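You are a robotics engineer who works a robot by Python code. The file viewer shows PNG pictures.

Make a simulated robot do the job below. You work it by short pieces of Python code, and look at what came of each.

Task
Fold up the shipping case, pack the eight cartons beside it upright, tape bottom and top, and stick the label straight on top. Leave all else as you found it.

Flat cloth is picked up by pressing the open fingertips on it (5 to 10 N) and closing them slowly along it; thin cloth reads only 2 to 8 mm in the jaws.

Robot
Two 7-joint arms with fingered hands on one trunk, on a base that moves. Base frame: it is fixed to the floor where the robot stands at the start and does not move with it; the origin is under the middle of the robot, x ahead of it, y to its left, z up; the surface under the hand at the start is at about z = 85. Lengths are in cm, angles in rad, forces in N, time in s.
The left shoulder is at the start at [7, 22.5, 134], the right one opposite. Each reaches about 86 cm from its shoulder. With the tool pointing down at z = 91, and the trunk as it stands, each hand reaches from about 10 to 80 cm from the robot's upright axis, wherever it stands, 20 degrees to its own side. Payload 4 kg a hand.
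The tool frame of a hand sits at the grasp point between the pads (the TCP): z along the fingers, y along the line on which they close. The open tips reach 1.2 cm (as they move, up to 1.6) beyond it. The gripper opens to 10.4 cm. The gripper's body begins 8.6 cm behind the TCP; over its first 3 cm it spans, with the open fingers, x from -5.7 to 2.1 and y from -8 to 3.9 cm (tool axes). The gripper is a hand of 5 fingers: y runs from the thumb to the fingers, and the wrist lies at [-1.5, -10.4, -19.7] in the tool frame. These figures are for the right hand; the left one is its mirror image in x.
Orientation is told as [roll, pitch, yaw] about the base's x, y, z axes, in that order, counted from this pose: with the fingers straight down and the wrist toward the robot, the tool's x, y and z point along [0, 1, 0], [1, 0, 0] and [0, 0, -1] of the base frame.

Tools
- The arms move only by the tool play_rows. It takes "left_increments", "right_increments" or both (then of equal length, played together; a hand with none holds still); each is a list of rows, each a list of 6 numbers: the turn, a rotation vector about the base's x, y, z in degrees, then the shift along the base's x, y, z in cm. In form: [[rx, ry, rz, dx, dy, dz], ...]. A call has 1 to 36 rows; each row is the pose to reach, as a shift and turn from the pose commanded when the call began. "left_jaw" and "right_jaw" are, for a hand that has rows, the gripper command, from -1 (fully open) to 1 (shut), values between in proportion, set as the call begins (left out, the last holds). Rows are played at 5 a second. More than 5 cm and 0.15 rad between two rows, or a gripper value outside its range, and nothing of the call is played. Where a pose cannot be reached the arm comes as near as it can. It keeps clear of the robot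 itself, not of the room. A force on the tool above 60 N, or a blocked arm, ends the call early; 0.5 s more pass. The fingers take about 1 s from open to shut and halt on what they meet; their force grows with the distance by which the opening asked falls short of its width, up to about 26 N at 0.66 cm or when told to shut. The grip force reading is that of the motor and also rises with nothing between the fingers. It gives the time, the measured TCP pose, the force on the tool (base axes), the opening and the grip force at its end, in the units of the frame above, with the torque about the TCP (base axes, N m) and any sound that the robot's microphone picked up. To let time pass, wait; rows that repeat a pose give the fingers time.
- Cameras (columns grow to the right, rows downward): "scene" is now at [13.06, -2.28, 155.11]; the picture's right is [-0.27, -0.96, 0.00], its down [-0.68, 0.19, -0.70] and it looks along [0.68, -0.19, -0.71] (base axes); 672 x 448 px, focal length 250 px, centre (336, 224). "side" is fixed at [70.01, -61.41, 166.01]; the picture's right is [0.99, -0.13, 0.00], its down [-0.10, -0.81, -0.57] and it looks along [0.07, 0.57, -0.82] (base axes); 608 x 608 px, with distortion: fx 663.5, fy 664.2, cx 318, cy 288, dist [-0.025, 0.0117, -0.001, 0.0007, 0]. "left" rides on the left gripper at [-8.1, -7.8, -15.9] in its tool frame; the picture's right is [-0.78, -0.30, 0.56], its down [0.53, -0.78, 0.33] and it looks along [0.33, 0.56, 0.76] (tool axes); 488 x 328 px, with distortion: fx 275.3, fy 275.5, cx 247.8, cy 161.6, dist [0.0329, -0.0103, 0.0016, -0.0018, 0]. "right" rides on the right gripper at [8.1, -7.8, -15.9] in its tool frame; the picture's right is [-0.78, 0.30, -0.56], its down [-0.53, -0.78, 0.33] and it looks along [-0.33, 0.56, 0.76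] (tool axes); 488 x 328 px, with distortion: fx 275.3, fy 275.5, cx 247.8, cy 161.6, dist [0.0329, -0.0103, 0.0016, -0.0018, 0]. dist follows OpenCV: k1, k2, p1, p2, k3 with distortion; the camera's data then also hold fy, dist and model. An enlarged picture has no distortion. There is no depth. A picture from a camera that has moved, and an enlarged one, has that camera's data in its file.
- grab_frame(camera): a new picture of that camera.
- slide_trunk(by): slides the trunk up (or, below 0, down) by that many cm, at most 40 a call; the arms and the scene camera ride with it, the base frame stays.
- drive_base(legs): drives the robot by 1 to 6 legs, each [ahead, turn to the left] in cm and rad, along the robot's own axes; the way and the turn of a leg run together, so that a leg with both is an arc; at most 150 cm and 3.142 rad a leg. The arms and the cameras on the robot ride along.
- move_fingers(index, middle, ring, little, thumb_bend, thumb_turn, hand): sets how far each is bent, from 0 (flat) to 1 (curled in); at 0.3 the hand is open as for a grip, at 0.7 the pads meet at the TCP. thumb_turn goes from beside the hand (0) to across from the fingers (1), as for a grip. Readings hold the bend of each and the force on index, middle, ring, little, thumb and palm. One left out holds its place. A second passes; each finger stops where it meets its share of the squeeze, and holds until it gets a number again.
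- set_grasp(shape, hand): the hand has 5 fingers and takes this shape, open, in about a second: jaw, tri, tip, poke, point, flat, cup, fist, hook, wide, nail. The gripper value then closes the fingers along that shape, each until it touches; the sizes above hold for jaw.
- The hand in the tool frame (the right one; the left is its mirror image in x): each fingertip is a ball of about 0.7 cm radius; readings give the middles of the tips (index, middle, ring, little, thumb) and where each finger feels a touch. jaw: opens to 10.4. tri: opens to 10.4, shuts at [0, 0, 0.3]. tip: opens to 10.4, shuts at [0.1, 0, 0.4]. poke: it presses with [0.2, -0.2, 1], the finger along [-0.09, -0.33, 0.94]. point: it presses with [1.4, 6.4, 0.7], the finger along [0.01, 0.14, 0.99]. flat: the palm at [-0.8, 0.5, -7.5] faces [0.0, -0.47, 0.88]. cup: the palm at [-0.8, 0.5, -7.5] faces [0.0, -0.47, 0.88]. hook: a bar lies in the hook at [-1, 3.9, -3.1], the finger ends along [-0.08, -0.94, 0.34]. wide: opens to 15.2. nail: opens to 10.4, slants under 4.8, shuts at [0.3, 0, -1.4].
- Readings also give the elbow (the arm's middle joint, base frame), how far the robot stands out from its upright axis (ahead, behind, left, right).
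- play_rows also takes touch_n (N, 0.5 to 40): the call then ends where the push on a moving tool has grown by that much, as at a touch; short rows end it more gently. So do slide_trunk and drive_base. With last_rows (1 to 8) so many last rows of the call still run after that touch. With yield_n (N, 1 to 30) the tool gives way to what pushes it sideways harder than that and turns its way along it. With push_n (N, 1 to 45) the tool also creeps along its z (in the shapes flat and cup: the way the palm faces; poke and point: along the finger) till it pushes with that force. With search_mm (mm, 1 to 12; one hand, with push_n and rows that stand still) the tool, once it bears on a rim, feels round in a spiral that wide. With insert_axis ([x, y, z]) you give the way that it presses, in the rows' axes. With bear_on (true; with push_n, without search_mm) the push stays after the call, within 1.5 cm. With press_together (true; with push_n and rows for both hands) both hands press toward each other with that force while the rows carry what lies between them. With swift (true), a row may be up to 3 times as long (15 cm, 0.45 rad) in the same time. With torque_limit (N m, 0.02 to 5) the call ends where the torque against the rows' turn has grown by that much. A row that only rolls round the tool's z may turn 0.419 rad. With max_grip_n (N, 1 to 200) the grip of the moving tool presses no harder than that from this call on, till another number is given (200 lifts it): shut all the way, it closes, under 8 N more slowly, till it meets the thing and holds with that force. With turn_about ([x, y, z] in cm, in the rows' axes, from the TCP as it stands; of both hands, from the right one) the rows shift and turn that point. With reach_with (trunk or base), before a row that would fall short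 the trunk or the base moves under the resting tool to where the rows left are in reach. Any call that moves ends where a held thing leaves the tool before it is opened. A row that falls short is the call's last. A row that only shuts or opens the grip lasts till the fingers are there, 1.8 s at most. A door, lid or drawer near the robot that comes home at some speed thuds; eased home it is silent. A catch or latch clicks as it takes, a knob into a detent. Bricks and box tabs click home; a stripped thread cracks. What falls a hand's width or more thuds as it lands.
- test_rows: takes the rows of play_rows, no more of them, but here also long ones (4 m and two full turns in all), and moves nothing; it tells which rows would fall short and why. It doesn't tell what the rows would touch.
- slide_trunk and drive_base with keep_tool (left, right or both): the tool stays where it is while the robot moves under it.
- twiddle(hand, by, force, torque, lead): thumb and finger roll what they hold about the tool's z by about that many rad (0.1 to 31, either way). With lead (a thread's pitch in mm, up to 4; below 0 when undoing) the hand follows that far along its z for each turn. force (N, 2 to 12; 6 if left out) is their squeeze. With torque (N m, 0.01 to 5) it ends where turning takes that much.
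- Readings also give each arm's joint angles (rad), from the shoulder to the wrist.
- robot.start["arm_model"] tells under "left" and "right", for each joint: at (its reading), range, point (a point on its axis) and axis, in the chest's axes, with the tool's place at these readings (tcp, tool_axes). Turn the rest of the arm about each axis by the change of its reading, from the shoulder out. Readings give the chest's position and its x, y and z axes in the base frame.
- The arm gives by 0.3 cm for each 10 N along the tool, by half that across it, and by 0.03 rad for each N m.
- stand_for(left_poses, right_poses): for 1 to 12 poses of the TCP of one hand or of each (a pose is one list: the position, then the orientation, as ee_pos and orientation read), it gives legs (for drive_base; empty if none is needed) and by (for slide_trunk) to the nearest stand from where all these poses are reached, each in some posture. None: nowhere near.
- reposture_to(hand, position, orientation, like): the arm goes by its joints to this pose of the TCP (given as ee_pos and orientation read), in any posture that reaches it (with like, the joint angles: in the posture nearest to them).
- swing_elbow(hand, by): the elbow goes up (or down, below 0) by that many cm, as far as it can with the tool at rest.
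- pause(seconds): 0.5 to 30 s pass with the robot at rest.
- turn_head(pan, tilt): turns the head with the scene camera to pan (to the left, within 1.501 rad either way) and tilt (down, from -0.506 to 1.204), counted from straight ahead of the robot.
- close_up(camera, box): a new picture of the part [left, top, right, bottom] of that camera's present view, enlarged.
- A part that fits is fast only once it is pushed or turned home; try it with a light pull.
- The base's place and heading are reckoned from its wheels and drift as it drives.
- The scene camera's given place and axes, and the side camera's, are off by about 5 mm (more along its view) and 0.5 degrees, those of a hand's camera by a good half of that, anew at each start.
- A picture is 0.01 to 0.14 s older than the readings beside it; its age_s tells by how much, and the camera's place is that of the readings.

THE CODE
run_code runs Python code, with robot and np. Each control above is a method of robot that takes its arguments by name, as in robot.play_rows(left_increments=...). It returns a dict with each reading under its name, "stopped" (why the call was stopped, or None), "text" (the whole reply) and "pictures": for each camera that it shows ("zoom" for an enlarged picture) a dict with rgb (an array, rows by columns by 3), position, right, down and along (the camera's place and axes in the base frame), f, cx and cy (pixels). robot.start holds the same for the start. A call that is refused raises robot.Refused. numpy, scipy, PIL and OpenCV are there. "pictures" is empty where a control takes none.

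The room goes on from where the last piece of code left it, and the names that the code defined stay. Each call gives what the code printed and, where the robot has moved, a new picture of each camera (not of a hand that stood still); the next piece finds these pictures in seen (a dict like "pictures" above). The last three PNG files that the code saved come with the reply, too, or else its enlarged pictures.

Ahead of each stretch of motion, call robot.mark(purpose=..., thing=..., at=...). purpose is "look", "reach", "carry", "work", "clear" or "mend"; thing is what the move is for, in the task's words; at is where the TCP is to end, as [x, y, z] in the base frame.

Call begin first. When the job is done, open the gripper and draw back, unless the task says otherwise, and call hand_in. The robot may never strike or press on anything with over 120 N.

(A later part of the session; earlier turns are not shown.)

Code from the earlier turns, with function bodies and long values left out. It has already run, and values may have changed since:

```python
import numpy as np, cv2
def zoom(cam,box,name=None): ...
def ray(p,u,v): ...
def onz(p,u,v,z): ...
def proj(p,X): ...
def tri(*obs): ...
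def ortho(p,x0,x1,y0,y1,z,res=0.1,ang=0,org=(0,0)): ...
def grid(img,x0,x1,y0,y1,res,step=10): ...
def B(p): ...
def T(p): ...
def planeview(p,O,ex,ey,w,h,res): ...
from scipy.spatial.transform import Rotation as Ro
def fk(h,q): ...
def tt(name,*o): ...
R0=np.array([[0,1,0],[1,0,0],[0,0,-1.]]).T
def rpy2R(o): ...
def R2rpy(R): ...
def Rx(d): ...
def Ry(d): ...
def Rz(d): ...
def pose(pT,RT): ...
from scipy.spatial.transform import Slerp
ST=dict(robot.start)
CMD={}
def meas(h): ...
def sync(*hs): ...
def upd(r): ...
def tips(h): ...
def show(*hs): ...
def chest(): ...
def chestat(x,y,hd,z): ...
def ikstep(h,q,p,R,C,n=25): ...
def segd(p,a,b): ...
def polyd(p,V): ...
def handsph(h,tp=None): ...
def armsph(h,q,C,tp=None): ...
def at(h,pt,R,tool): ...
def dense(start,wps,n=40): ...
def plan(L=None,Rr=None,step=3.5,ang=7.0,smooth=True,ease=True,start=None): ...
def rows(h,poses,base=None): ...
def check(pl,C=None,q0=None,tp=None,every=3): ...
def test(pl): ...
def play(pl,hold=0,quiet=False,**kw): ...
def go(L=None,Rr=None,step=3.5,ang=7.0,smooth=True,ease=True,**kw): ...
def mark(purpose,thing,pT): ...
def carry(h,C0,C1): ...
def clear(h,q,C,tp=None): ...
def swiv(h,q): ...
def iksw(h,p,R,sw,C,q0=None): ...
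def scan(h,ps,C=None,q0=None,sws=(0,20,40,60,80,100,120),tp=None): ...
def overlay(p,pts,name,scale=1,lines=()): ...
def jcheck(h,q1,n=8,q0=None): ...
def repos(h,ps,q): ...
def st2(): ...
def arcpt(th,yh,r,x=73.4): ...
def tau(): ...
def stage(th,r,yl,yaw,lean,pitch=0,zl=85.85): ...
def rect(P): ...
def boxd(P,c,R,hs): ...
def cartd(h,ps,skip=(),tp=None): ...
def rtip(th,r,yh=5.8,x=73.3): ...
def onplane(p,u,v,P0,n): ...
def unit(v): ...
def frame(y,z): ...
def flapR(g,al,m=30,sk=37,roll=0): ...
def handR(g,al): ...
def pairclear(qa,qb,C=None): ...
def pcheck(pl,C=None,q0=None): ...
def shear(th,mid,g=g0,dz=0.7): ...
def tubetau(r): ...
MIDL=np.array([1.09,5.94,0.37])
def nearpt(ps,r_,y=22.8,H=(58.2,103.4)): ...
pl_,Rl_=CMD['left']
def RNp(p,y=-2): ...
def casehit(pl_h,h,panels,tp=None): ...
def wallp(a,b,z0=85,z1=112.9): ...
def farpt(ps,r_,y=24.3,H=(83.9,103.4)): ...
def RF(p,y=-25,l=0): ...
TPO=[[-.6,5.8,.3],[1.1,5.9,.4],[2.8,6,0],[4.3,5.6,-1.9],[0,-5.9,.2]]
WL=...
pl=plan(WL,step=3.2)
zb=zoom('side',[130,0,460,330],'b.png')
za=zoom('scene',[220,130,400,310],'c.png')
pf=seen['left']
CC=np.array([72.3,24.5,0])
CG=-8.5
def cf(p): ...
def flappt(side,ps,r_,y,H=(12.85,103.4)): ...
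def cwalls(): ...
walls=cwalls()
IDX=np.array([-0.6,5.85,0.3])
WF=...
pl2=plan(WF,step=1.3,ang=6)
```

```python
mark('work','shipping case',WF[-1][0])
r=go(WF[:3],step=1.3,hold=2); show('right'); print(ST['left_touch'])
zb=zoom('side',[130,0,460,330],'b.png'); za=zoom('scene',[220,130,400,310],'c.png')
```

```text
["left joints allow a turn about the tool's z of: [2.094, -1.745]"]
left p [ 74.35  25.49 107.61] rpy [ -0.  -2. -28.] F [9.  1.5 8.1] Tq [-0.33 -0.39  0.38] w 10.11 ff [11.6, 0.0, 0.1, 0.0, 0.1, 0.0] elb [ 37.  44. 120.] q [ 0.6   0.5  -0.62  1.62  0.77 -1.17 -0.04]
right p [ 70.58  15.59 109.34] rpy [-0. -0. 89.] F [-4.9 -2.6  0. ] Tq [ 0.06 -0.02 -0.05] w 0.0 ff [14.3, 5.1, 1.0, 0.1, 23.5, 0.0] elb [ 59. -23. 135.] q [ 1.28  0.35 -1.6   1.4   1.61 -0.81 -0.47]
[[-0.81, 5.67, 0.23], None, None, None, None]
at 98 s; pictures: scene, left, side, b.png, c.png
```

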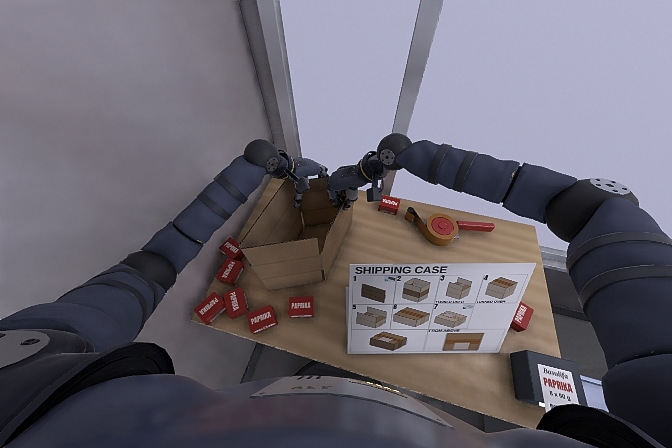

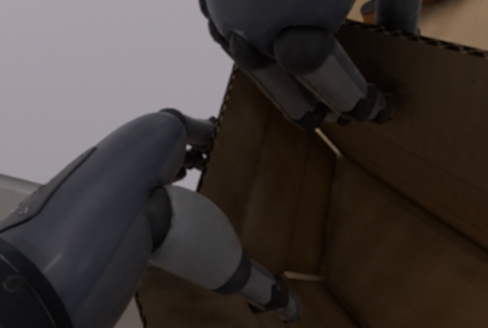

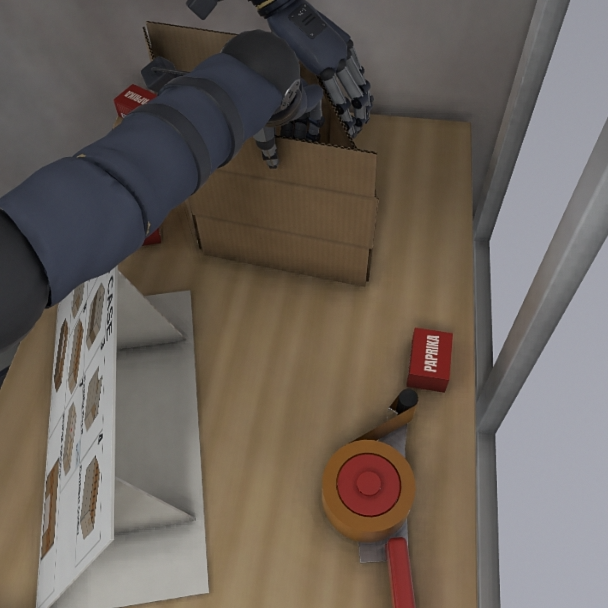

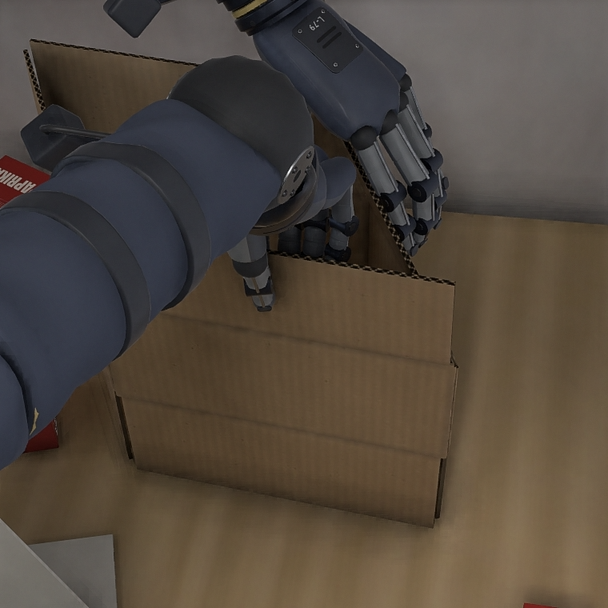

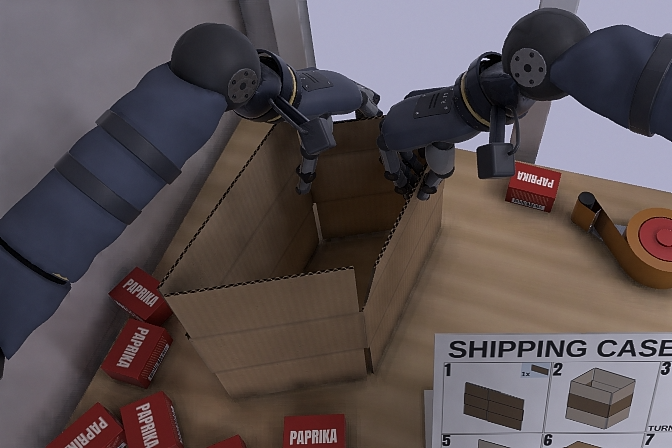

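```python
WB=[at('left',flappt(1,a,r_,y),RF(p,yw),IDX) for a,r_,p,yw,y in((45,7.8,0,-26,-1.0),(15,8.0,0,-22,-0.6),(-8,8.3,0,-22,-0.6))]
WB+=[(WB[-1][0]+[0,1,6],RF(0,-28)),((76,31,119),RF(0,-55))]
pl=plan(WB,step=2.2); qq=check(pl); pcheck(pl); test(pl)
mark('mend','shipping case',WB[-1][0])
r=play(pl); show('right')
zb=zoom('side',[130,0,460,330],'b.png'); za=zoom('scene',[220,130,400,310],'c.png')
```

```text
l 0 [ 74.  25. 108.] err 0.0 0.0 sign 17.7(18) wall 4.7(7) elb [ 38.  44. 121.] [ 0.6  0.5 -0.6  1.6  0.8 -1.2 -0. ]
l 3 [ 79.  25. 112.] err 0.0 0.0 sign 21.8(18) wall 6.9(7) elb [ 42.  42. 122.] [ 0.8  0.4 -0.6  1.5  0.7 -1.3  0.1]
l 6 [ 82.  25. 115.] err 0.0 0.0 sign 25.7(18) wall 8.0(7) elb [ 45.  40. 125.] [ 0.9  0.4 -0.6  1.4  0.8 -1.3 -0. ]
l 9 [ 81.  27. 119.] err 0.0 0.0 sign 29.5(18) wall 6.1(7) elb [ 46.  42. 127.] [ 0.9  0.4 -0.6  1.3  1.  -1.4 -0.3]
l 12 [ 76.  31. 119.] err 0.0 0.0 sign 30.5(27) wall 2.6(7) elb [ 43.  46. 127.] [ 0.9  0.5 -0.5  1.4  1.2 -1.5 -0.6]
arms apart [(3.4, 24, 25), (3.5, 24, 25), (4.1, 24, 25), (5.1, 22, 25), (5.0, 26, 25), (5.3, 26, 25), (6.4, 26, 25), (7.9, 31, 25), (9.0, 31, 25), (9.1, 27, 25), (7.9, 27, 25), (7.0, 27, 25), (6.9, 27, 25)]
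TEST: every row is in reach
["left joints allow a turn about the tool's z of: [1.396, -1.92]"]
left p [ 75.9   31.13 119.19] rpy [  0.  -0. -55.] F [-0.7  1.1  0. ] Tq [-0.01 -0.01  0.  ] w 10.34 ff [0.1, 0.1, 0.1, 0.1, 0.0, 0.0] elb [ 42.  46. 127.] q [ 0.89  0.53 -0.52  1.41  1.23 -1.49 -0.64]
right p [ 70.87  15.86 109.39] rpy [ 0.  0. 89.] F [-1.3 -0.1  0. ] Tq [-0.01 -0.03  0.1 ] w 0.0 ff [13.8, 5.3, 2.1, 1.9, 22.5, 0.1] elb [ 60. -22. 135.] q [ 1.29  0.34 -1.6   1.39  1.61 -0.81 -0.47]
at 101 s; pictures: scene, left, side, b.png, c.png
```

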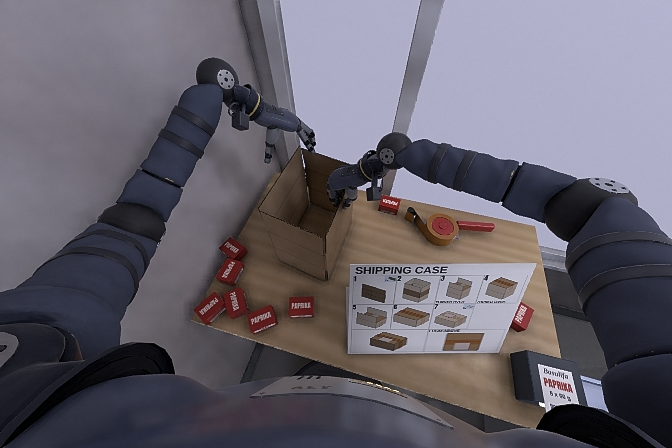

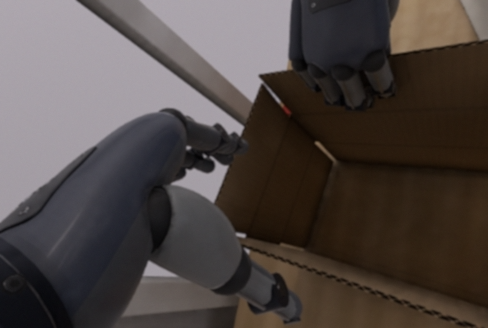

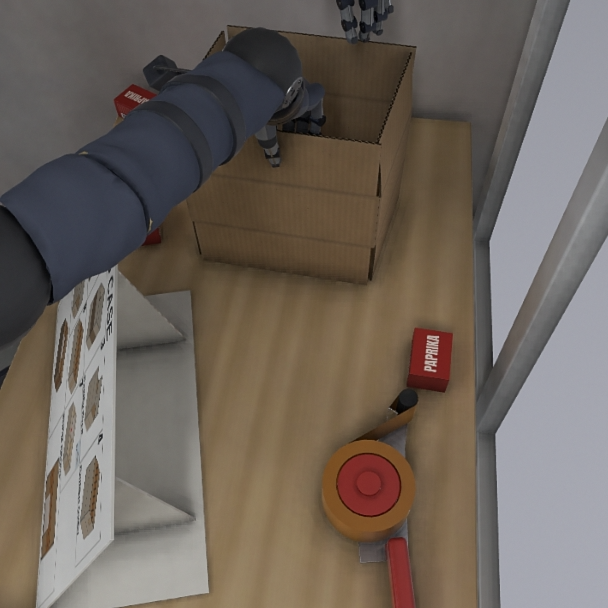

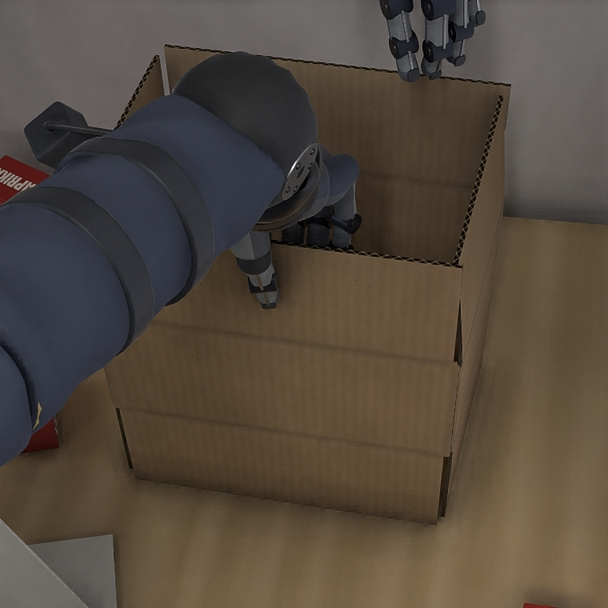

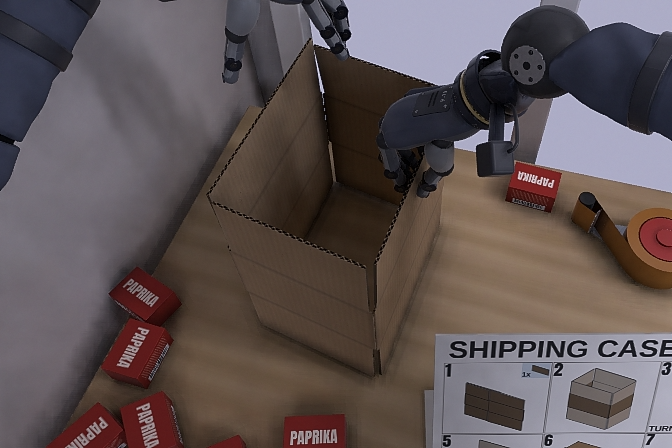

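```python
b1=tt('near minor L top',(za,211,200),(zb,158,56)); b2=tt('L major far top',(za,311,39),(zb,510,86))
NR=T(onz(za,376,374,85.3)); FR=T(onz(zb,440,520,85.3)); NL=T(onz(za,259,323,85.3)); print(NR,FR,NL,T(onz(zb,131,470,85.3)))
gl=np.degrees(np.arctan2(*(FR-NR)[1::-1])); gs=np.degrees(np.arctan2(*(NL-NR)[1::-1])); print(gl,gs,gs-gl)
c0=(FR+NL)/2; c0[2]=0; print(c0)
pR0,RR0=CMD['right']
def turned(a,c,dz=0.3): M=Rz(a); return (np.r_[c,0]+M@(pR0-c0)+[0,0,dz],M@RR0)
tot=-90-gl
WR=[turned(tot*f,np.array([72,24])+(np.array([72.5,15.5])-[72,24])*g_) for f,g_ in((0.12,0.1),(0.3,0.3),(0.5,0.55),(0.7,0.78),(0.88,0.93),(1,1))]
pl=plan(None,WR,step=2.2,ang=5); qq=check(pl); pcheck(pl); test(pl)
```

```text
near minor L top [ 60.42  33.6  114.11] [0.44, 0.44]
L major far top [ 85.58  32.31 114.41] [0.26, 0.26]
[58.29 17.26 85.3 ] [83.64 15.27 85.3 ] [61.11 34.89 85.3 ] [57.53 17.39 85.3 ]
-4.486730722367588 80.91241472834227 85.39914545070985
[72.37 25.08  0.  ]
r 0 [ 70.  15. 109.] err 0.0 0.0 sign 12.9(18) wall 34.8(24) elb [ 60. -23. 135.] [ 1.3  0.4 -1.6  1.4  1.6 -0.8 -0.4]
r 3 [ 68.  14. 110.] err 0.0 0.0 sign 11.3(26) wall 36.2(24) elb [ 59. -26. 136.] [ 1.3  0.5 -1.7  1.7  1.2 -0.7  0.2]
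r 6 [ 66.  14. 110.] err 0.0 0.0 sign 8.8(26) wall 36.7(24) elb [ 59. -26. 135.] [ 1.3  0.5 -1.7  1.8  0.9 -0.9  0.7]
r 9 [ 65.  14. 110.] err 0.0 0.0 sign 7.1(26) wall 37.1(24) elb [ 58. -26. 133.] [ 1.2  0.4 -1.6  1.9  0.7 -1.1  1. ]
r 12 [ 64.  14. 110.] err 0.0 0.0 sign 6.3(26) wall 34.2(18) elb [ 58. -23. 131.] [ 1.2  0.4 -1.6  1.9  0.5 -1.3  1.3]
r 15 [ 63.  15. 110.] err 0.0 0.0 sign 6.8(26) wall 30.6(18) elb [ 58. -20. 130.] [ 1.1  0.3 -1.6  1.9  0.5 -1.5  1.5]
r 18 [ 63.  16. 110.] err 0.0 0.0 sign 8.3(26) wall 27.4(18) elb [ 58. -16. 129.] [ 1.1  0.2 -1.6  1.8  0.5 -1.7  1.7]
arms apart [(7.5, 27, 25), (8.8, 27, 25), (9.7, 27, 25), (10.5, 27, 25), (11.2, 27, 25), (11.9, 27, 25), (12.6, 27, 25), (13.3, 27, 25), (13.9, 27, 25), (14.3, 27, 24), (14.5, 27, 24), (14.7, 27, 24), (14.8, 27, 24), (14.8, 27, 24), (14.8, 27, 24), (13.8, 18, 18), (12.8, 18, 18), (11.7, 18, 18), (11.1, 18, 18)]
TEST: every row is in reach
at 101 s; pictures: scene, side
```

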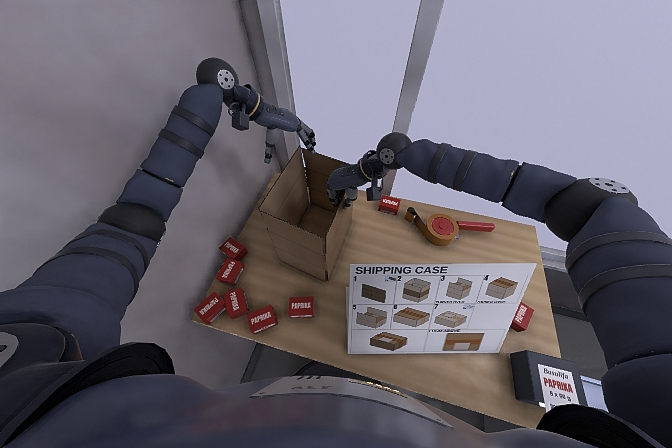

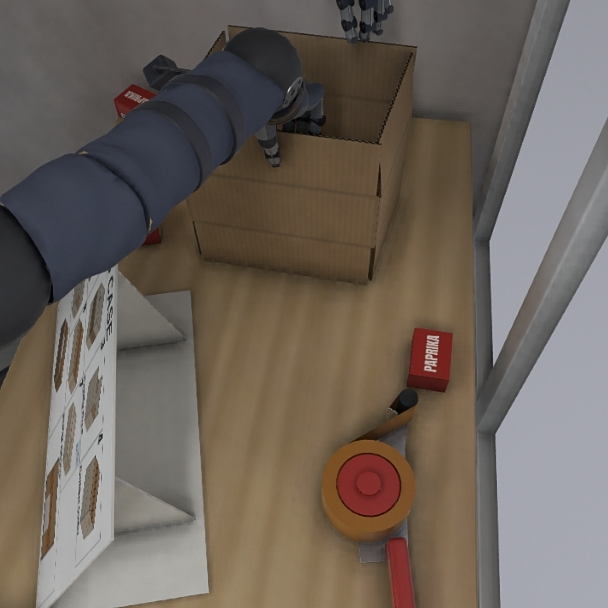

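```python
MIDR=np.array([-1.1,5.95,0.4])
def RLm(p,y=-72): return Rz(y)@Ry(p)@R0
def RRm(p,y=75): return Rz(y)@Ry(p)@R0
CC=np.array([72.5,15.5,0]); CG=90.0
for sw in (15,25,35):
    for a,r_,p in((0,7.6,8),(90,6.5,4),(150,5.5,8)):
        ps=at('left',flappt(1,a,r_,0)+[0,1.5*(a==0),0],RLm(p),MIDL); q,e=iksw('left',*ps,sw,chest()); print(sw,a,round(e,3),clear('left',q,chest()),q.round(1))
for sw in (60,80):
    for a,r_,p in((0,7.6,8),(90,6.5,4),(150,5.5,8)):
        ps=at('right',flappt(-1,a,r_,0)-[0,1.5*(a==0),0],RRm(p),MIDR); q,e=iksw('right',*ps,sw,chest()); print(sw,a,round(e,3),clear('right',q,chest()),q.round(1))
print(swiv('left',ST['left_joint angles']))
```

```text
15 0 0.0 sign 26.7(27) wall 6.5(17) elb [ 41.  39. 120.] [ 0.7  0.3 -0.   1.4  0.8 -1.9 -1.2]
15 90 0.0 sign 21.1(24) wall 13.1(7) elb [ 39.  35. 117.] [ 0.5  0.2 -0.2  1.4  0.8 -1.7 -1.1]
15 150 0.0 sign 22.5(18) wall 12.5(17) elb [ 38.  35. 116.] [ 0.5  0.2 -0.1  1.3  0.7 -1.6 -1.2]
25 0 0.0 sign 26.7(27) wall 6.3(7) elb [ 40.  42. 121.] [ 0.7  0.4 -0.2  1.4  1.  -1.8 -1.1]
25 90 0.0 sign 21.1(24) wall 9.9(7) elb [ 38.  39. 118.] [ 0.5  0.3 -0.3  1.4  0.9 -1.6 -1.1]
25 150 0.0 sign 22.5(18) wall 10.2(7) elb [ 38.  38. 117.] [ 0.5  0.3 -0.3  1.3  0.9 -1.6 -1.2]
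35 0 0.0 sign 26.7(27) wall 3.5(7) elb [ 40.  45. 123.] [ 0.7  0.5 -0.3  1.4  1.1 -1.7 -1. ]
35 90 0.0 sign 21.1(24) wall 6.9(7) elb [ 38.  42. 119.] [ 0.6  0.4 -0.4  1.4  1.1 -1.5 -1. ]
35 150 0.0 sign 22.5(18) wall 7.4(7) elb [ 38.  41. 119.] [ 0.6  0.4 -0.4  1.3  1.  -1.5 -1.1]
60 0 0.0 sign 10.8(26) wall 54.3(24) elb [ 50. -36. 127.] [ 0.8  0.7 -0.8  1.8  1.2 -1.3 -0.4]
60 90 0.0 sign 7.9(18) wall 46.0(24) elb [ 51. -31. 124.] [ 0.8  0.6 -1.   1.7  1.1 -1.1 -0.3]
60 150 0.0 sign 4.0(18) wall 48.3(24) elb [ 50. -31. 123.] [ 0.7  0.6 -1.   1.6  1.1 -1.1 -0.4]
80 0 0.0 sign 10.8(26) wall 54.3(24) elb [ 52. -39. 134.] [ 1.1  0.9 -1.3  1.8  1.4 -1.1 -0.3]
80 90 0.0 sign 7.9(18) wall 46.0(24) elb [ 55. -33. 131.] [ 1.1  0.7 -1.4  1.7  1.3 -0.9 -0.2]
80 150 0.0 sign 4.0(18) wall 48.3(24) elb [ 54. -33. 129.] [ 1.   0.6 -1.4  1.6  1.2 -0.9 -0.3]
41.68130906520625
at 101 s; pictures: none, as the robot has not moved
```

```python
mark('carry','shipping case',WR[-1][0])
r=upd(robot.swing_elbow(hand='left',by=-3.5)); show('left'); print(swiv('left',ST['left_joint angles']))
pl_,Rl_=CMD['left']; Lw=at('left',(72.5,32,116.5),RLm(8),MIDL)
sl=Slerp([0,1],Ro.from_matrix([Rl_,Lw[1]]))
WL=[(pl_+(Lw[0]-pl_)*f,sl(f).as_matrix()) for f in (0.12,0.3,0.5,0.7,0.88,1)]
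pl=plan(WL,WR,step=2.2,ang=5); qq=check({'left':pl['left']},every=4); test(pl)
```

```text
left p [ 75.82  30.95 119.22] rpy [ -0.  -0. -55.] F [-0.  -0.4  0.4] Tq [-0.02  0.01 -0.04] w 10.34 ff [0.1, 0.1, 0.1, 0.1, 0.0, 0.0] elb [ 44.  42. 124.] q [ 0.82  0.37 -0.27  1.41  1.02 -1.66 -0.72]
25.901572645301627
l 0 [ 76.  31. 119.] err 0.0 0.0 sign 30.2(27) wall 6.8(7) elb [ 44.  42. 124.] [ 0.8  0.4 -0.3  1.4  1.  -1.7 -0.7]
l 4 [ 74.  33. 119.] err 0.0 0.0 sign 29.5(27) wall 5.9(7) elb [ 43.  43. 124.] [ 0.8  0.4 -0.3  1.4  1.1 -1.7 -0.8]
l 8 [ 73.  34. 118.] err 0.0 0.0 sign 28.8(27) wall 5.0(7) elb [ 43.  44. 125.] [ 0.8  0.4 -0.3  1.4  1.1 -1.7 -0.9]
l 12 [ 72.  35. 118.] err 0.0 0.0 sign 28.4(27) wall 4.1(7) elb [ 42.  44. 125.] [ 0.8  0.5 -0.3  1.4  1.1 -1.8 -0.9]
l 16 [ 70.  37. 118.] err 0.0 0.0 sign 28.1(27) wall 3.2(7) elb [ 41.  45. 125.] [ 0.8  0.5 -0.3  1.4  1.1 -1.8 -1. ]
l 18 [ 70.  37. 118.] err 0.0 0.0 sign 28.1(27) wall 2.9(7) elb [ 41.  46. 125.] [ 0.8  0.5 -0.3  1.4  1.2 -1.8 -1. ]
TEST: every row is in reach
at 102 s; pictures: scene, side
```

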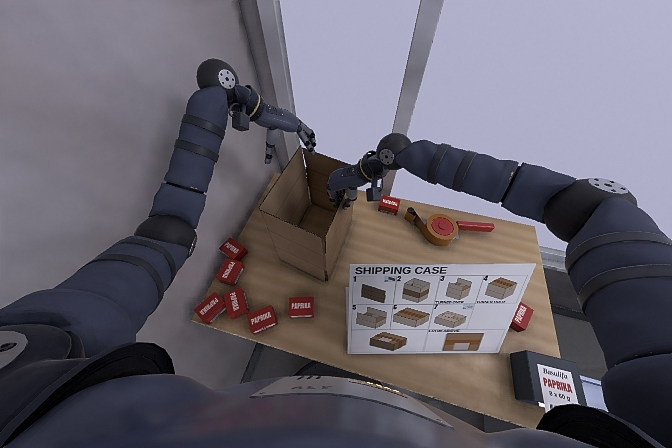

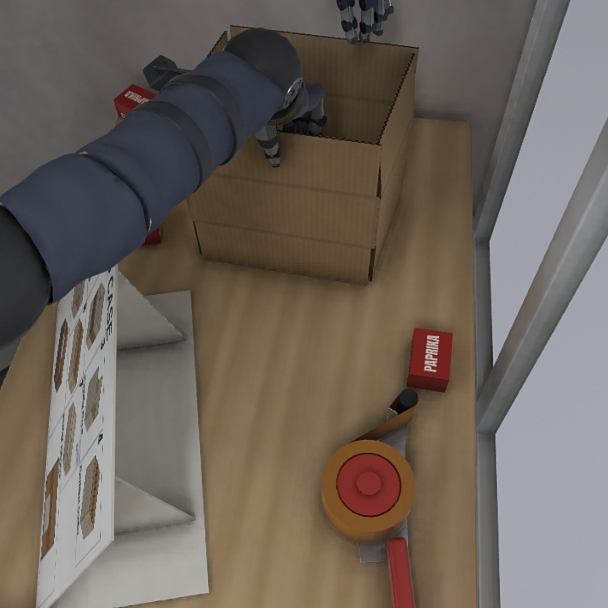

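```python
r=play(pl)
zb=zoom('side',[130,30,460,360],'b.png'); za=zoom('scene',[230,130,410,310],'c.png')
```

```text
["left joints allow a turn about the tool's z of: [2.094, -2.094]", "right joints allow a turn about the tool's z of: [1.571, -4.189]"]
left p [ 69.9   37.28 117.67] rpy [  0.   7. -72.] F [-0.4 -0.2  0.2] Tq [-0.01 -0.04 -0.01] w 10.34 ff [0.1, 0.1, 0.1, 0.0, 0.0, 0.1] elb [ 40.  47. 126.] q [ 0.81  0.58 -0.38  1.44  1.24 -1.78 -0.96]
right p [ 63.21  16.42 109.75] rpy [-0.  0.  3.] F [-0.1  0.6 -0.7] Tq [ 0.02 -0.    0.07] w 0.0 ff [13.5, 4.8, 1.8, 1.5, 21.5, 0.0] elb [ 58. -16. 128.] q [ 1.08  0.15 -1.54  1.8   0.45 -1.71  1.65]
at 106 s; pictures: scene, right, left, side, b.png, c.png
```

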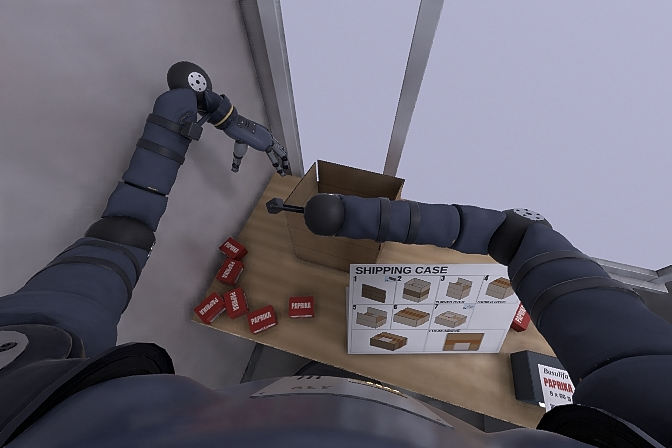

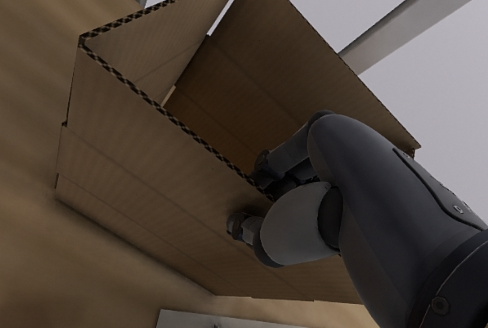

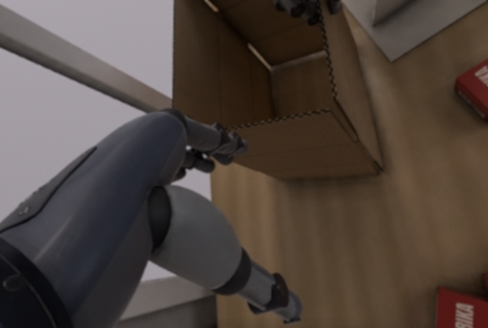

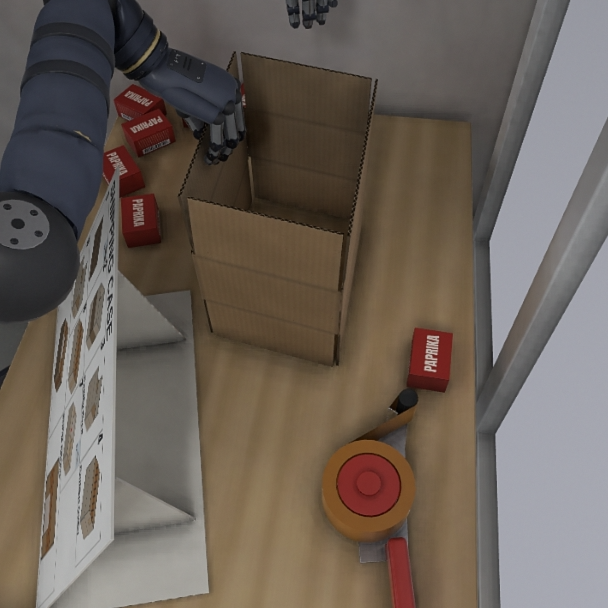

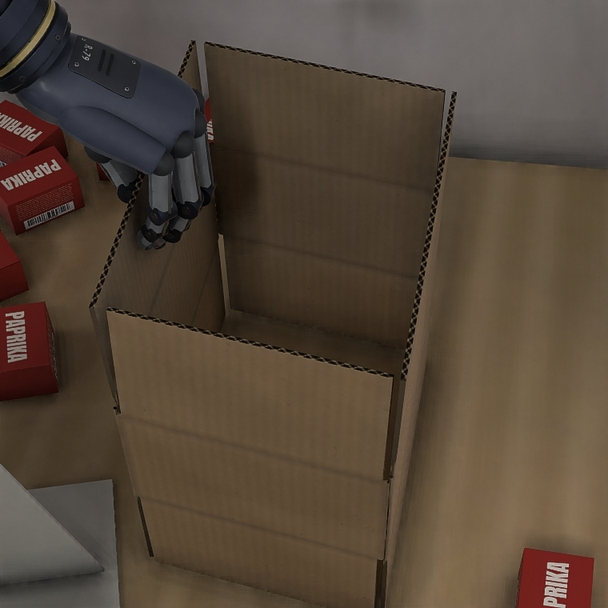

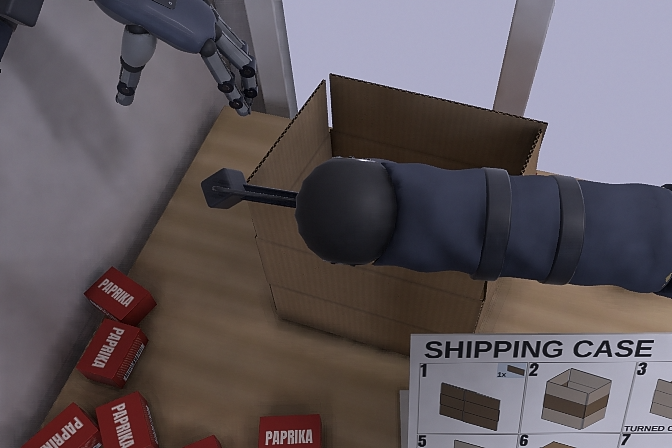

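```python
FLt=tt('far major left top',(za,330,74),(zb,454,92)); FRt=tt('far major right top',(za,547,122),(zb,403,380))
lm=tt('left minor far top',(za,325,81),(zb,444,90)); rm=tt('right minor far top',(za,543,135),(zb,393,377))
for n_,uv in (('near major left',(193,41)),('near major right',(92,306)),('left minor near',(205,43)),('right minor near',(107,308))): print(n_,T(onz(zb,*uv,113.6)))
sdp=seen['side']
print('feet',T(onz(sdp,211,332,85.3)),T(onz(sdp,335,365,85.3)),T(onz(za,279,318,85.3)),T(onz(seen['left'],381,172,85.3)))
```

```text
far major left top [ 82.07  25.83 113.71] [0.1, 0.1]
far major right top [ 80.99   0.67 113.65] [0.21, 0.21]
left minor far top [ 81.33  26.28 113.34] [0.01, 0.01]
right minor far top [ 80.16   1.03 112.88] [0.2, 0.2]
near major left [ 63.52  29.27 113.6 ]
near major right [ 62.4    3.92 113.6 ]
left minor near [ 64.4   29.15 113.6 ]
right minor near [ 63.31   3.87 113.6 ]
feet [62.01  4.03 85.3 ] [80.03  0.84 85.3 ] [63.44 29.19 85.3 ] [63.05 29.39 85.3 ]
at 106 s; pictures: none, as the robot has not moved
```

```python
IDXR=np.array([0.64,5.87,0.28])
CC=np.array([71.95,15.0,0]); CG=85.0
print(flappt(1,0,7.6,0.7),flappt(-1,0,7.6,-0.7))
pr_,Rr_=CMD['right']
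Lp=at('left',flappt(1,0,7.5,0.7)+[0,1.8,0],RLm(8),IDX); Rp=at('right',flappt(-1,0,7.5,-0.7)+[0,-1.8,0],RRm(8),IDXR)
WR=[(pr_,Rr_),(pr_+[0,0,2],Rr_),(pr_+[0.5,-1,6.2],Rz(8)@Rr_),((68,4,117.5),Rz(45)@R0),(Rp[0]+[0,-0.5,4.5],Rp[1]),Rp]
pl_=CMD['left']
WL=[pl_,pl_,pl_,(pl_[0]*0.6+0.4*Lp[0]+[0,0,1],Lp[1]),(Lp[0]+[0,0.3,2.5],Lp[1]),Lp]
pl=plan(WL,WR,step=3.0); pl={h:[CMD[h]]*2+v for h,v in pl.items()}; qq=check(pl,every=4); test(pl)
casehit(pl['right'],'right',cwalls(),tp=np.array(TPO)*[-1,1,1])
mark('reach','shipping case',Rp[0])
r=play(pl,right_jaw=-1)
zb=zoom('side',[130,30,460,360],'b.png'); za=zoom('scene',[230,130,450,310],'c.png')
```

```text
[ 72.46  28.81 111.  ] [ 71.44   1.19 111.  ]
l 0 [ 70.  37. 118.] err 0.0 0.0 sign 28.1(27) wall 1.3(7) elb [ 41.  47. 126.] [ 0.8  0.6 -0.4  1.4  1.2 -1.8 -1. ]
l 4 [ 70.  37. 118.] err 0.0 0.0 sign 28.1(27) wall 1.3(7) elb [ 41.  47. 126.] [ 0.8  0.6 -0.4  1.4  1.2 -1.8 -1. ]
l 8 [ 70.  37. 117.] err 0.0 0.0 sign 28.0(27) wall 1.7(7) elb [ 41.  47. 125.] [ 0.8  0.6 -0.4  1.4  1.2 -1.8 -1. ]
l 12 [ 71.  37. 115.] err 0.0 0.0 sign 28.2(27) wall 2.3(7) elb [ 41.  46. 125.] [ 0.8  0.5 -0.4  1.4  1.2 -1.7 -1. ]
l 15 [ 71.  36. 112.] err 0.0 0.0 sign 27.9(27) wall 2.8(7) elb [ 41.  46. 124.] [ 0.8  0.5 -0.4  1.3  1.2 -1.7 -1.1]
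r 0 [ 63.  16. 110.] err 0.0 0.0 sign 8.3(26) wall 27.4(18) elb [ 57. -17. 128.] [ 1.1  0.2 -1.5  1.8  0.4 -1.7  1.6]
r 4 [ 64.  15. 116.] err 0.0 0.0 sign 11.0(31) wall 30.5(18) elb [ 59. -19. 132.] [ 1.2  0.2 -1.5  1.9  0.6 -1.7  1.5]
r 8 [ 68.   5. 117.] err 0.0 0.0 sign 12.1(31) wall 45.5(18) elb [ 56. -34. 136.] [ 1.2  0.7 -1.4  2.1  0.9 -1.2  0.8]
r 12 [ 70.  -6. 117.] err 0.0 0.0 sign 11.8(31) wall 55.4(24) elb [ 52. -40. 139.] [ 1.3  0.9 -1.4  1.9  1.5 -1.  -0.2]
r 15 [ 71.  -6. 112.] err 0.0 0.0 sign 10.9(26) wall 55.5(24) elb [ 52. -39. 137.] [ 1.2  0.9 -1.5  1.8  1.5 -1.  -0.4]
TEST: every row is in reach
to case [(3.1, 6), (3.1, 6), (4.4, 6), (4.8, 13), (4.7, 13), (4.1, 13), (3.5, 13), (3.3, 13), (3.7, 13), (4.8, 11), (3.3, 10), (2.6, 10), (2.9, 9), (3.0, 9), (2.0, 9), (1.6, 9)]
["left joints allow a turn about the tool's z of: [1.92, -3.142]", "right joints allow a turn about the tool's z of: [2.967, -2.793]"]
left p [ 71.43  36.58 111.99] rpy [  0.   7. -72.] F [-0.   0.1 -0.3] Tq [ 0.04 -0.03 -0.02] w 10.34 ff [0.0, 0.1, 0.0, 0.1, 0.0, 0.1] elb [ 40.  46. 124.] q [ 0.77  0.53 -0.42  1.33  1.18 -1.67 -1.06]
right p [ 70.68  -6.5  112.04] rpy [-0.  8. 74.] F [-0.1  0.1  0. ] Tq [-0.01 -0.01  0.  ] w 10.32 ff [0.0, 0.1, 0.0, 0.0, 0.1, 0.0] elb [ 52. -39. 137.] q [ 1.22  0.9  -1.44  1.78  1.49 -0.99 -0.34]
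at 111 s; pictures: scene, right, left, side, b.png, c.png
```

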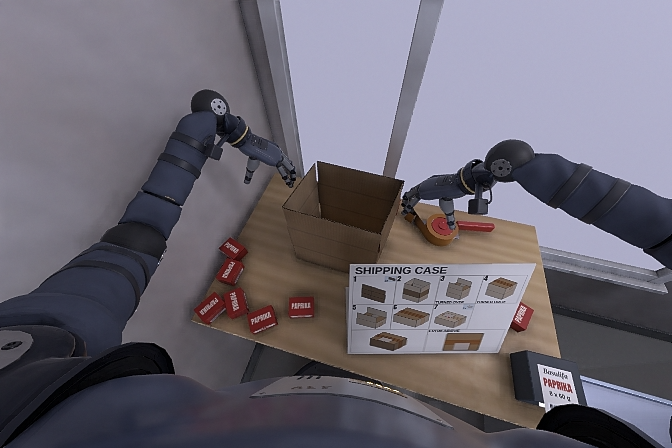

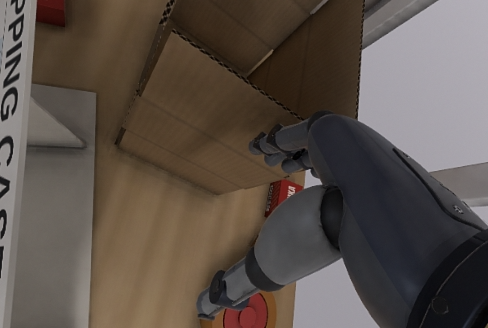

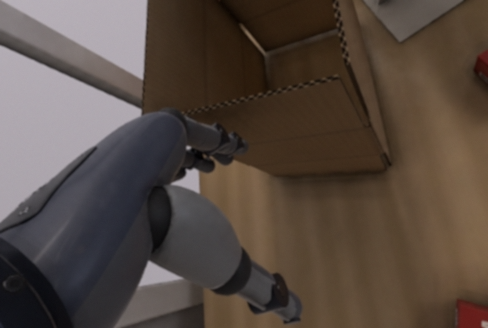

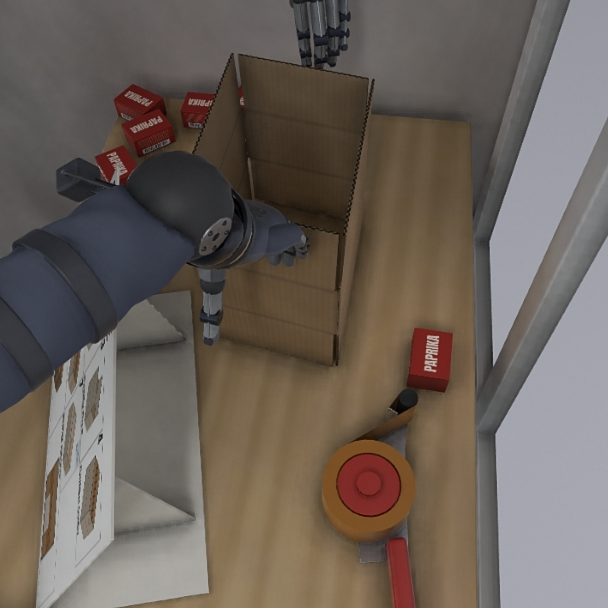

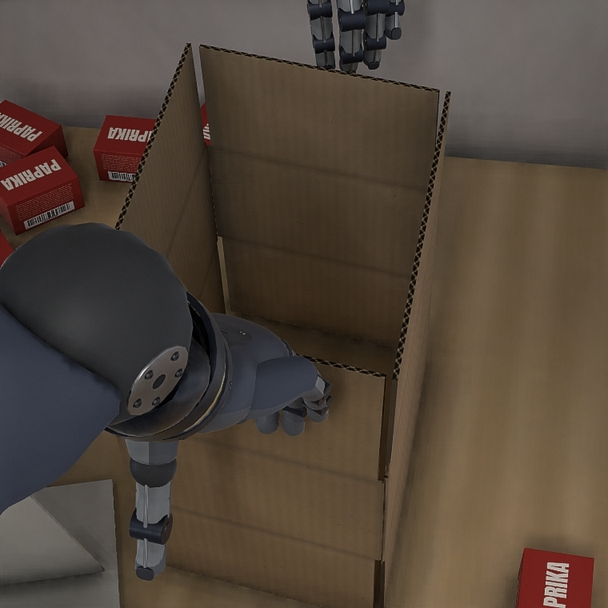

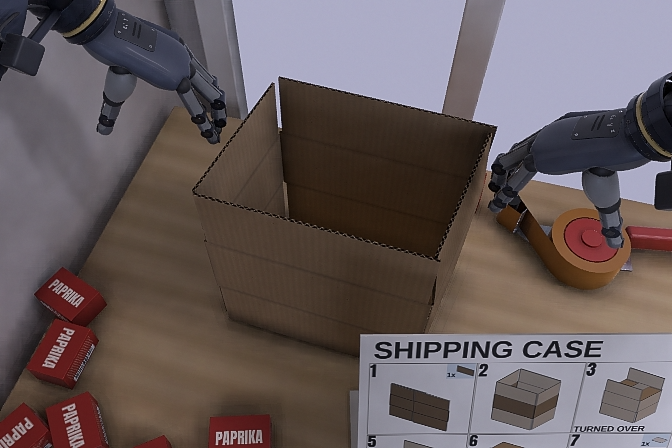

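```python
CC=np.array([71.65,14.9,0]); CG=86.0
def fold2(a,r_,p,off=0.5): return at('left',flappt(1,a,r_,off),RLm(p),IDX),at('right',flappt(-1,a,r_,-off),RRm(p),IDXR)
S_=[fold2(*a) for a in((0,7.5,8),(20,7.5,6),(45,7.3,3),(65,7.1,0))]
mark('work','shipping case',S_[-1][1][0])
r=go([s[0] for s in S_],[s[1] for s in S_],step=1.2,hold=3); tubetau(r); print(ST['left_touch'],ST['right_touch'])
zb=zoom('side',[130,30,460,360],'b.png'); za=zoom('scene',[230,130,450,310],'c.png')
```

```text
["left joints allow a turn about the tool's z of: [2.269, -2.793]", "right joints allow a turn about the tool's z of: [2.967, -2.793]"]
left p [ 70.3   27.32 107.77] rpy [  0.  -1. -72.] F [0.2 1.6 3.4] Tq [-0.22 -0.08  0.09] w 10.23 ff [1.6, 2.1, 0.0, 0.0, 0.0, 0.0] elb [ 38.  43. 120.] q [ 0.61  0.43 -0.42  1.44  1.18 -1.5  -1.  ]
right p [ 70.76   2.21 107.87] rpy [-0. -0. 74.] F [-0.1 -4.   4.5] Tq [ 0.19 -0.11 -0.02] w 10.41 ff [0.0, 5.4, 0.0, 0.0, 0.0, 0.0] elb [ 54. -35. 133.] q [ 1.11  0.74 -1.46  1.7   1.37 -0.79 -0.26]
left F [0.85 1.83 3.49] Tq [-0.22 -0.08  0.09]
right F [-1.34 -3.5   4.58] Tq [ 0.19 -0.11 -0.02]
[[-1.0, 6.38, 0.77], [0.68, 6.16, 1.11], None, None, None] [None, [-0.77, 6.26, 1.17], None, None, None]
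at 114 s; pictures: scene, right, left, side, b.png, c.png
```

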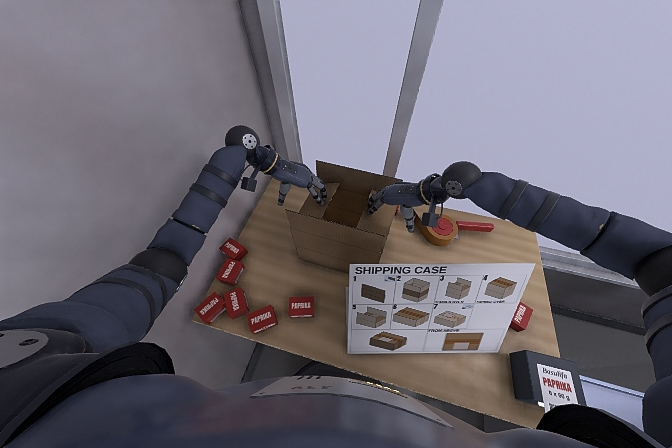

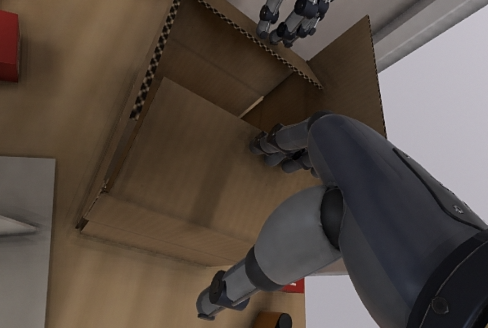

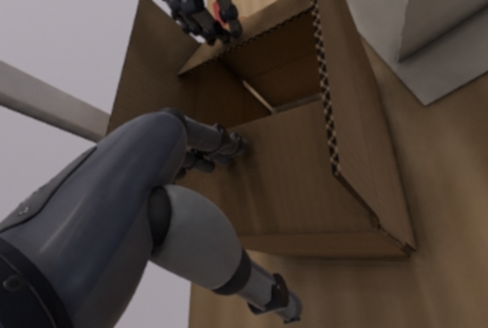

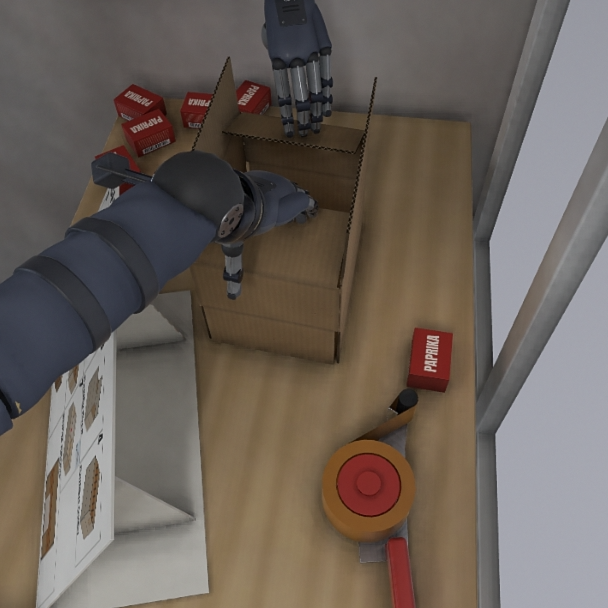

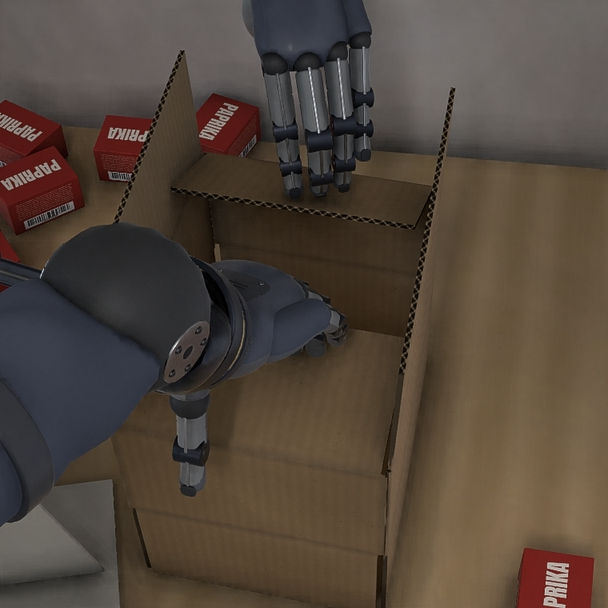

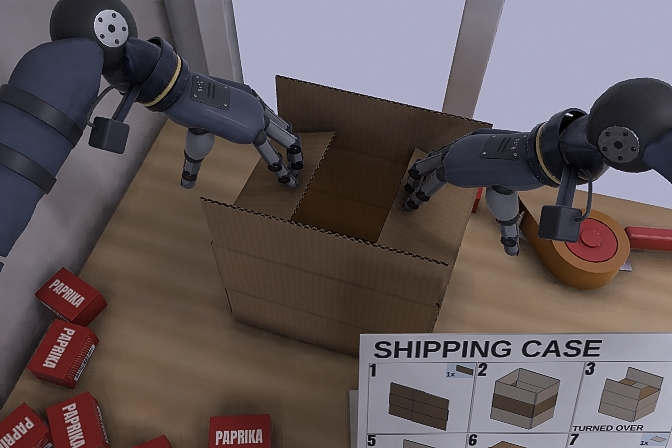

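```python
def fold2(a,r_,p,off=0.5): return at('left',flappt(1,a,r_,off-1.65),RLm(p),MIDL),at('right',flappt(-1,a,r_,-off-1.65),RRm(p),MIDR)
print(CMD['left'][0],fold2(65,7.1,0)[0][0],CMD['right'][0],fold2(65,7.1,0)[1][0])
S_=[fold2(*a) for a in((80,7.0,0),(95,6.9,0),(108,6.8,0))]
mark('work','shipping case',S_[-1][1][0])
r=go([s[0] for s in S_],[s[1] for s in S_],step=1.2,hold=3); tubetau(r); print(ST['left_touch'],ST['right_touch'])
za0=zoom('scene',[230,130,450,310],'a.png')
S_=[fold2(*a) for a in((90,6.9,0),(70,7.0,0),(55,7.2,0))]
r=go([s[0] for s in S_],[s[1] for s in S_],step=1.4,hold=3); tubetau(r); print(ST['left_touch'],ST['right_touch'])
zb=zoom('side',[130,30,460,360],'b.png'); za=zoom('scene',[230,130,450,310],'c.png')
```

```text
[ 70.39  27.48 107.56] [ 70.4   26.93 107.63] [ 70.77   2.23 107.54] [ 70.72   2.49 107.66]
["left joints allow a turn about the tool's z of: [2.094, -2.269]", "right joints allow a turn about the tool's z of: [3.142, -2.618]"]
left p [ 70.28  26.22 102.95] rpy [  0.  -1. -72.] F [-0.4 -2.4  1.8] Tq [-0.14 -0.13 -0.1 ] w 10.16 ff [0.0, 2.8, 0.0, 0.0, 0.0, 0.0] elb [ 38.  41. 119.] q [ 0.57  0.39 -0.45  1.35  1.14 -1.42 -1.08]
right p [ 70.62   3.25 102.62] rpy [-0. -0. 74.] F [1.4 1.6 1.8] Tq [ 0.13 -0.03  0.02] w 10.41 ff [0.0, 2.6, 0.1, 0.0, 0.0, 0.1] elb [ 54. -33. 130.] q [ 1.03  0.67 -1.48  1.59  1.32 -0.71 -0.3 ]
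left F [-0.49 -0.62  2.94] Tq [-0.14 -0.13 -0.1 ]
right F [1.03 0.99 2.35] Tq [ 0.13 -0.03  0.02]
[None, [1.54, 6.42, 1.11], None, None, None] [None, [-1.39, 6.3, 1.1], None, None, None]
["left joints allow a turn about the tool's z of: [2.269, -2.618]", "right joints allow a turn about the tool's z of: [2.967, -2.793]"]
left p [ 70.47  27.7  108.91] rpy [ -0.  -1. -72.] F [-0.7  0.7  0.2] Tq [-0.01 -0.   -0.02] w 10.13 ff [0.5, 0.0, 0.0, 0.0, 0.0, 0.1] elb [ 39.  43. 121.] q [ 0.63  0.44 -0.42  1.45  1.18 -1.53 -0.98]
right p [ 70.56   1.67 108.68] rpy [-0.  0. 74.] F [ 0.  -0.6  0.5] Tq [ 0.05 -0.01  0.  ] w 10.35 ff [0.0, 0.7, 0.0, 0.0, 0.1, 0.0] elb [ 54. -35. 133.] q [ 1.13  0.76 -1.45  1.72  1.38 -0.81 -0.25]
left F [0.21 0.33 0.28] Tq [-0.01 -0.   -0.02]
right F [-0.32 -0.2   0.34] Tq [ 0.05 -0.01  0.  ]
[[-0.98, 6.5, 0.76], None, None, None, None] [None, [-0.64, 6.23, 1.16], None, None, None]
at 119 s; pictures: scene, right, left, side, a.png, b.png, c.png
```

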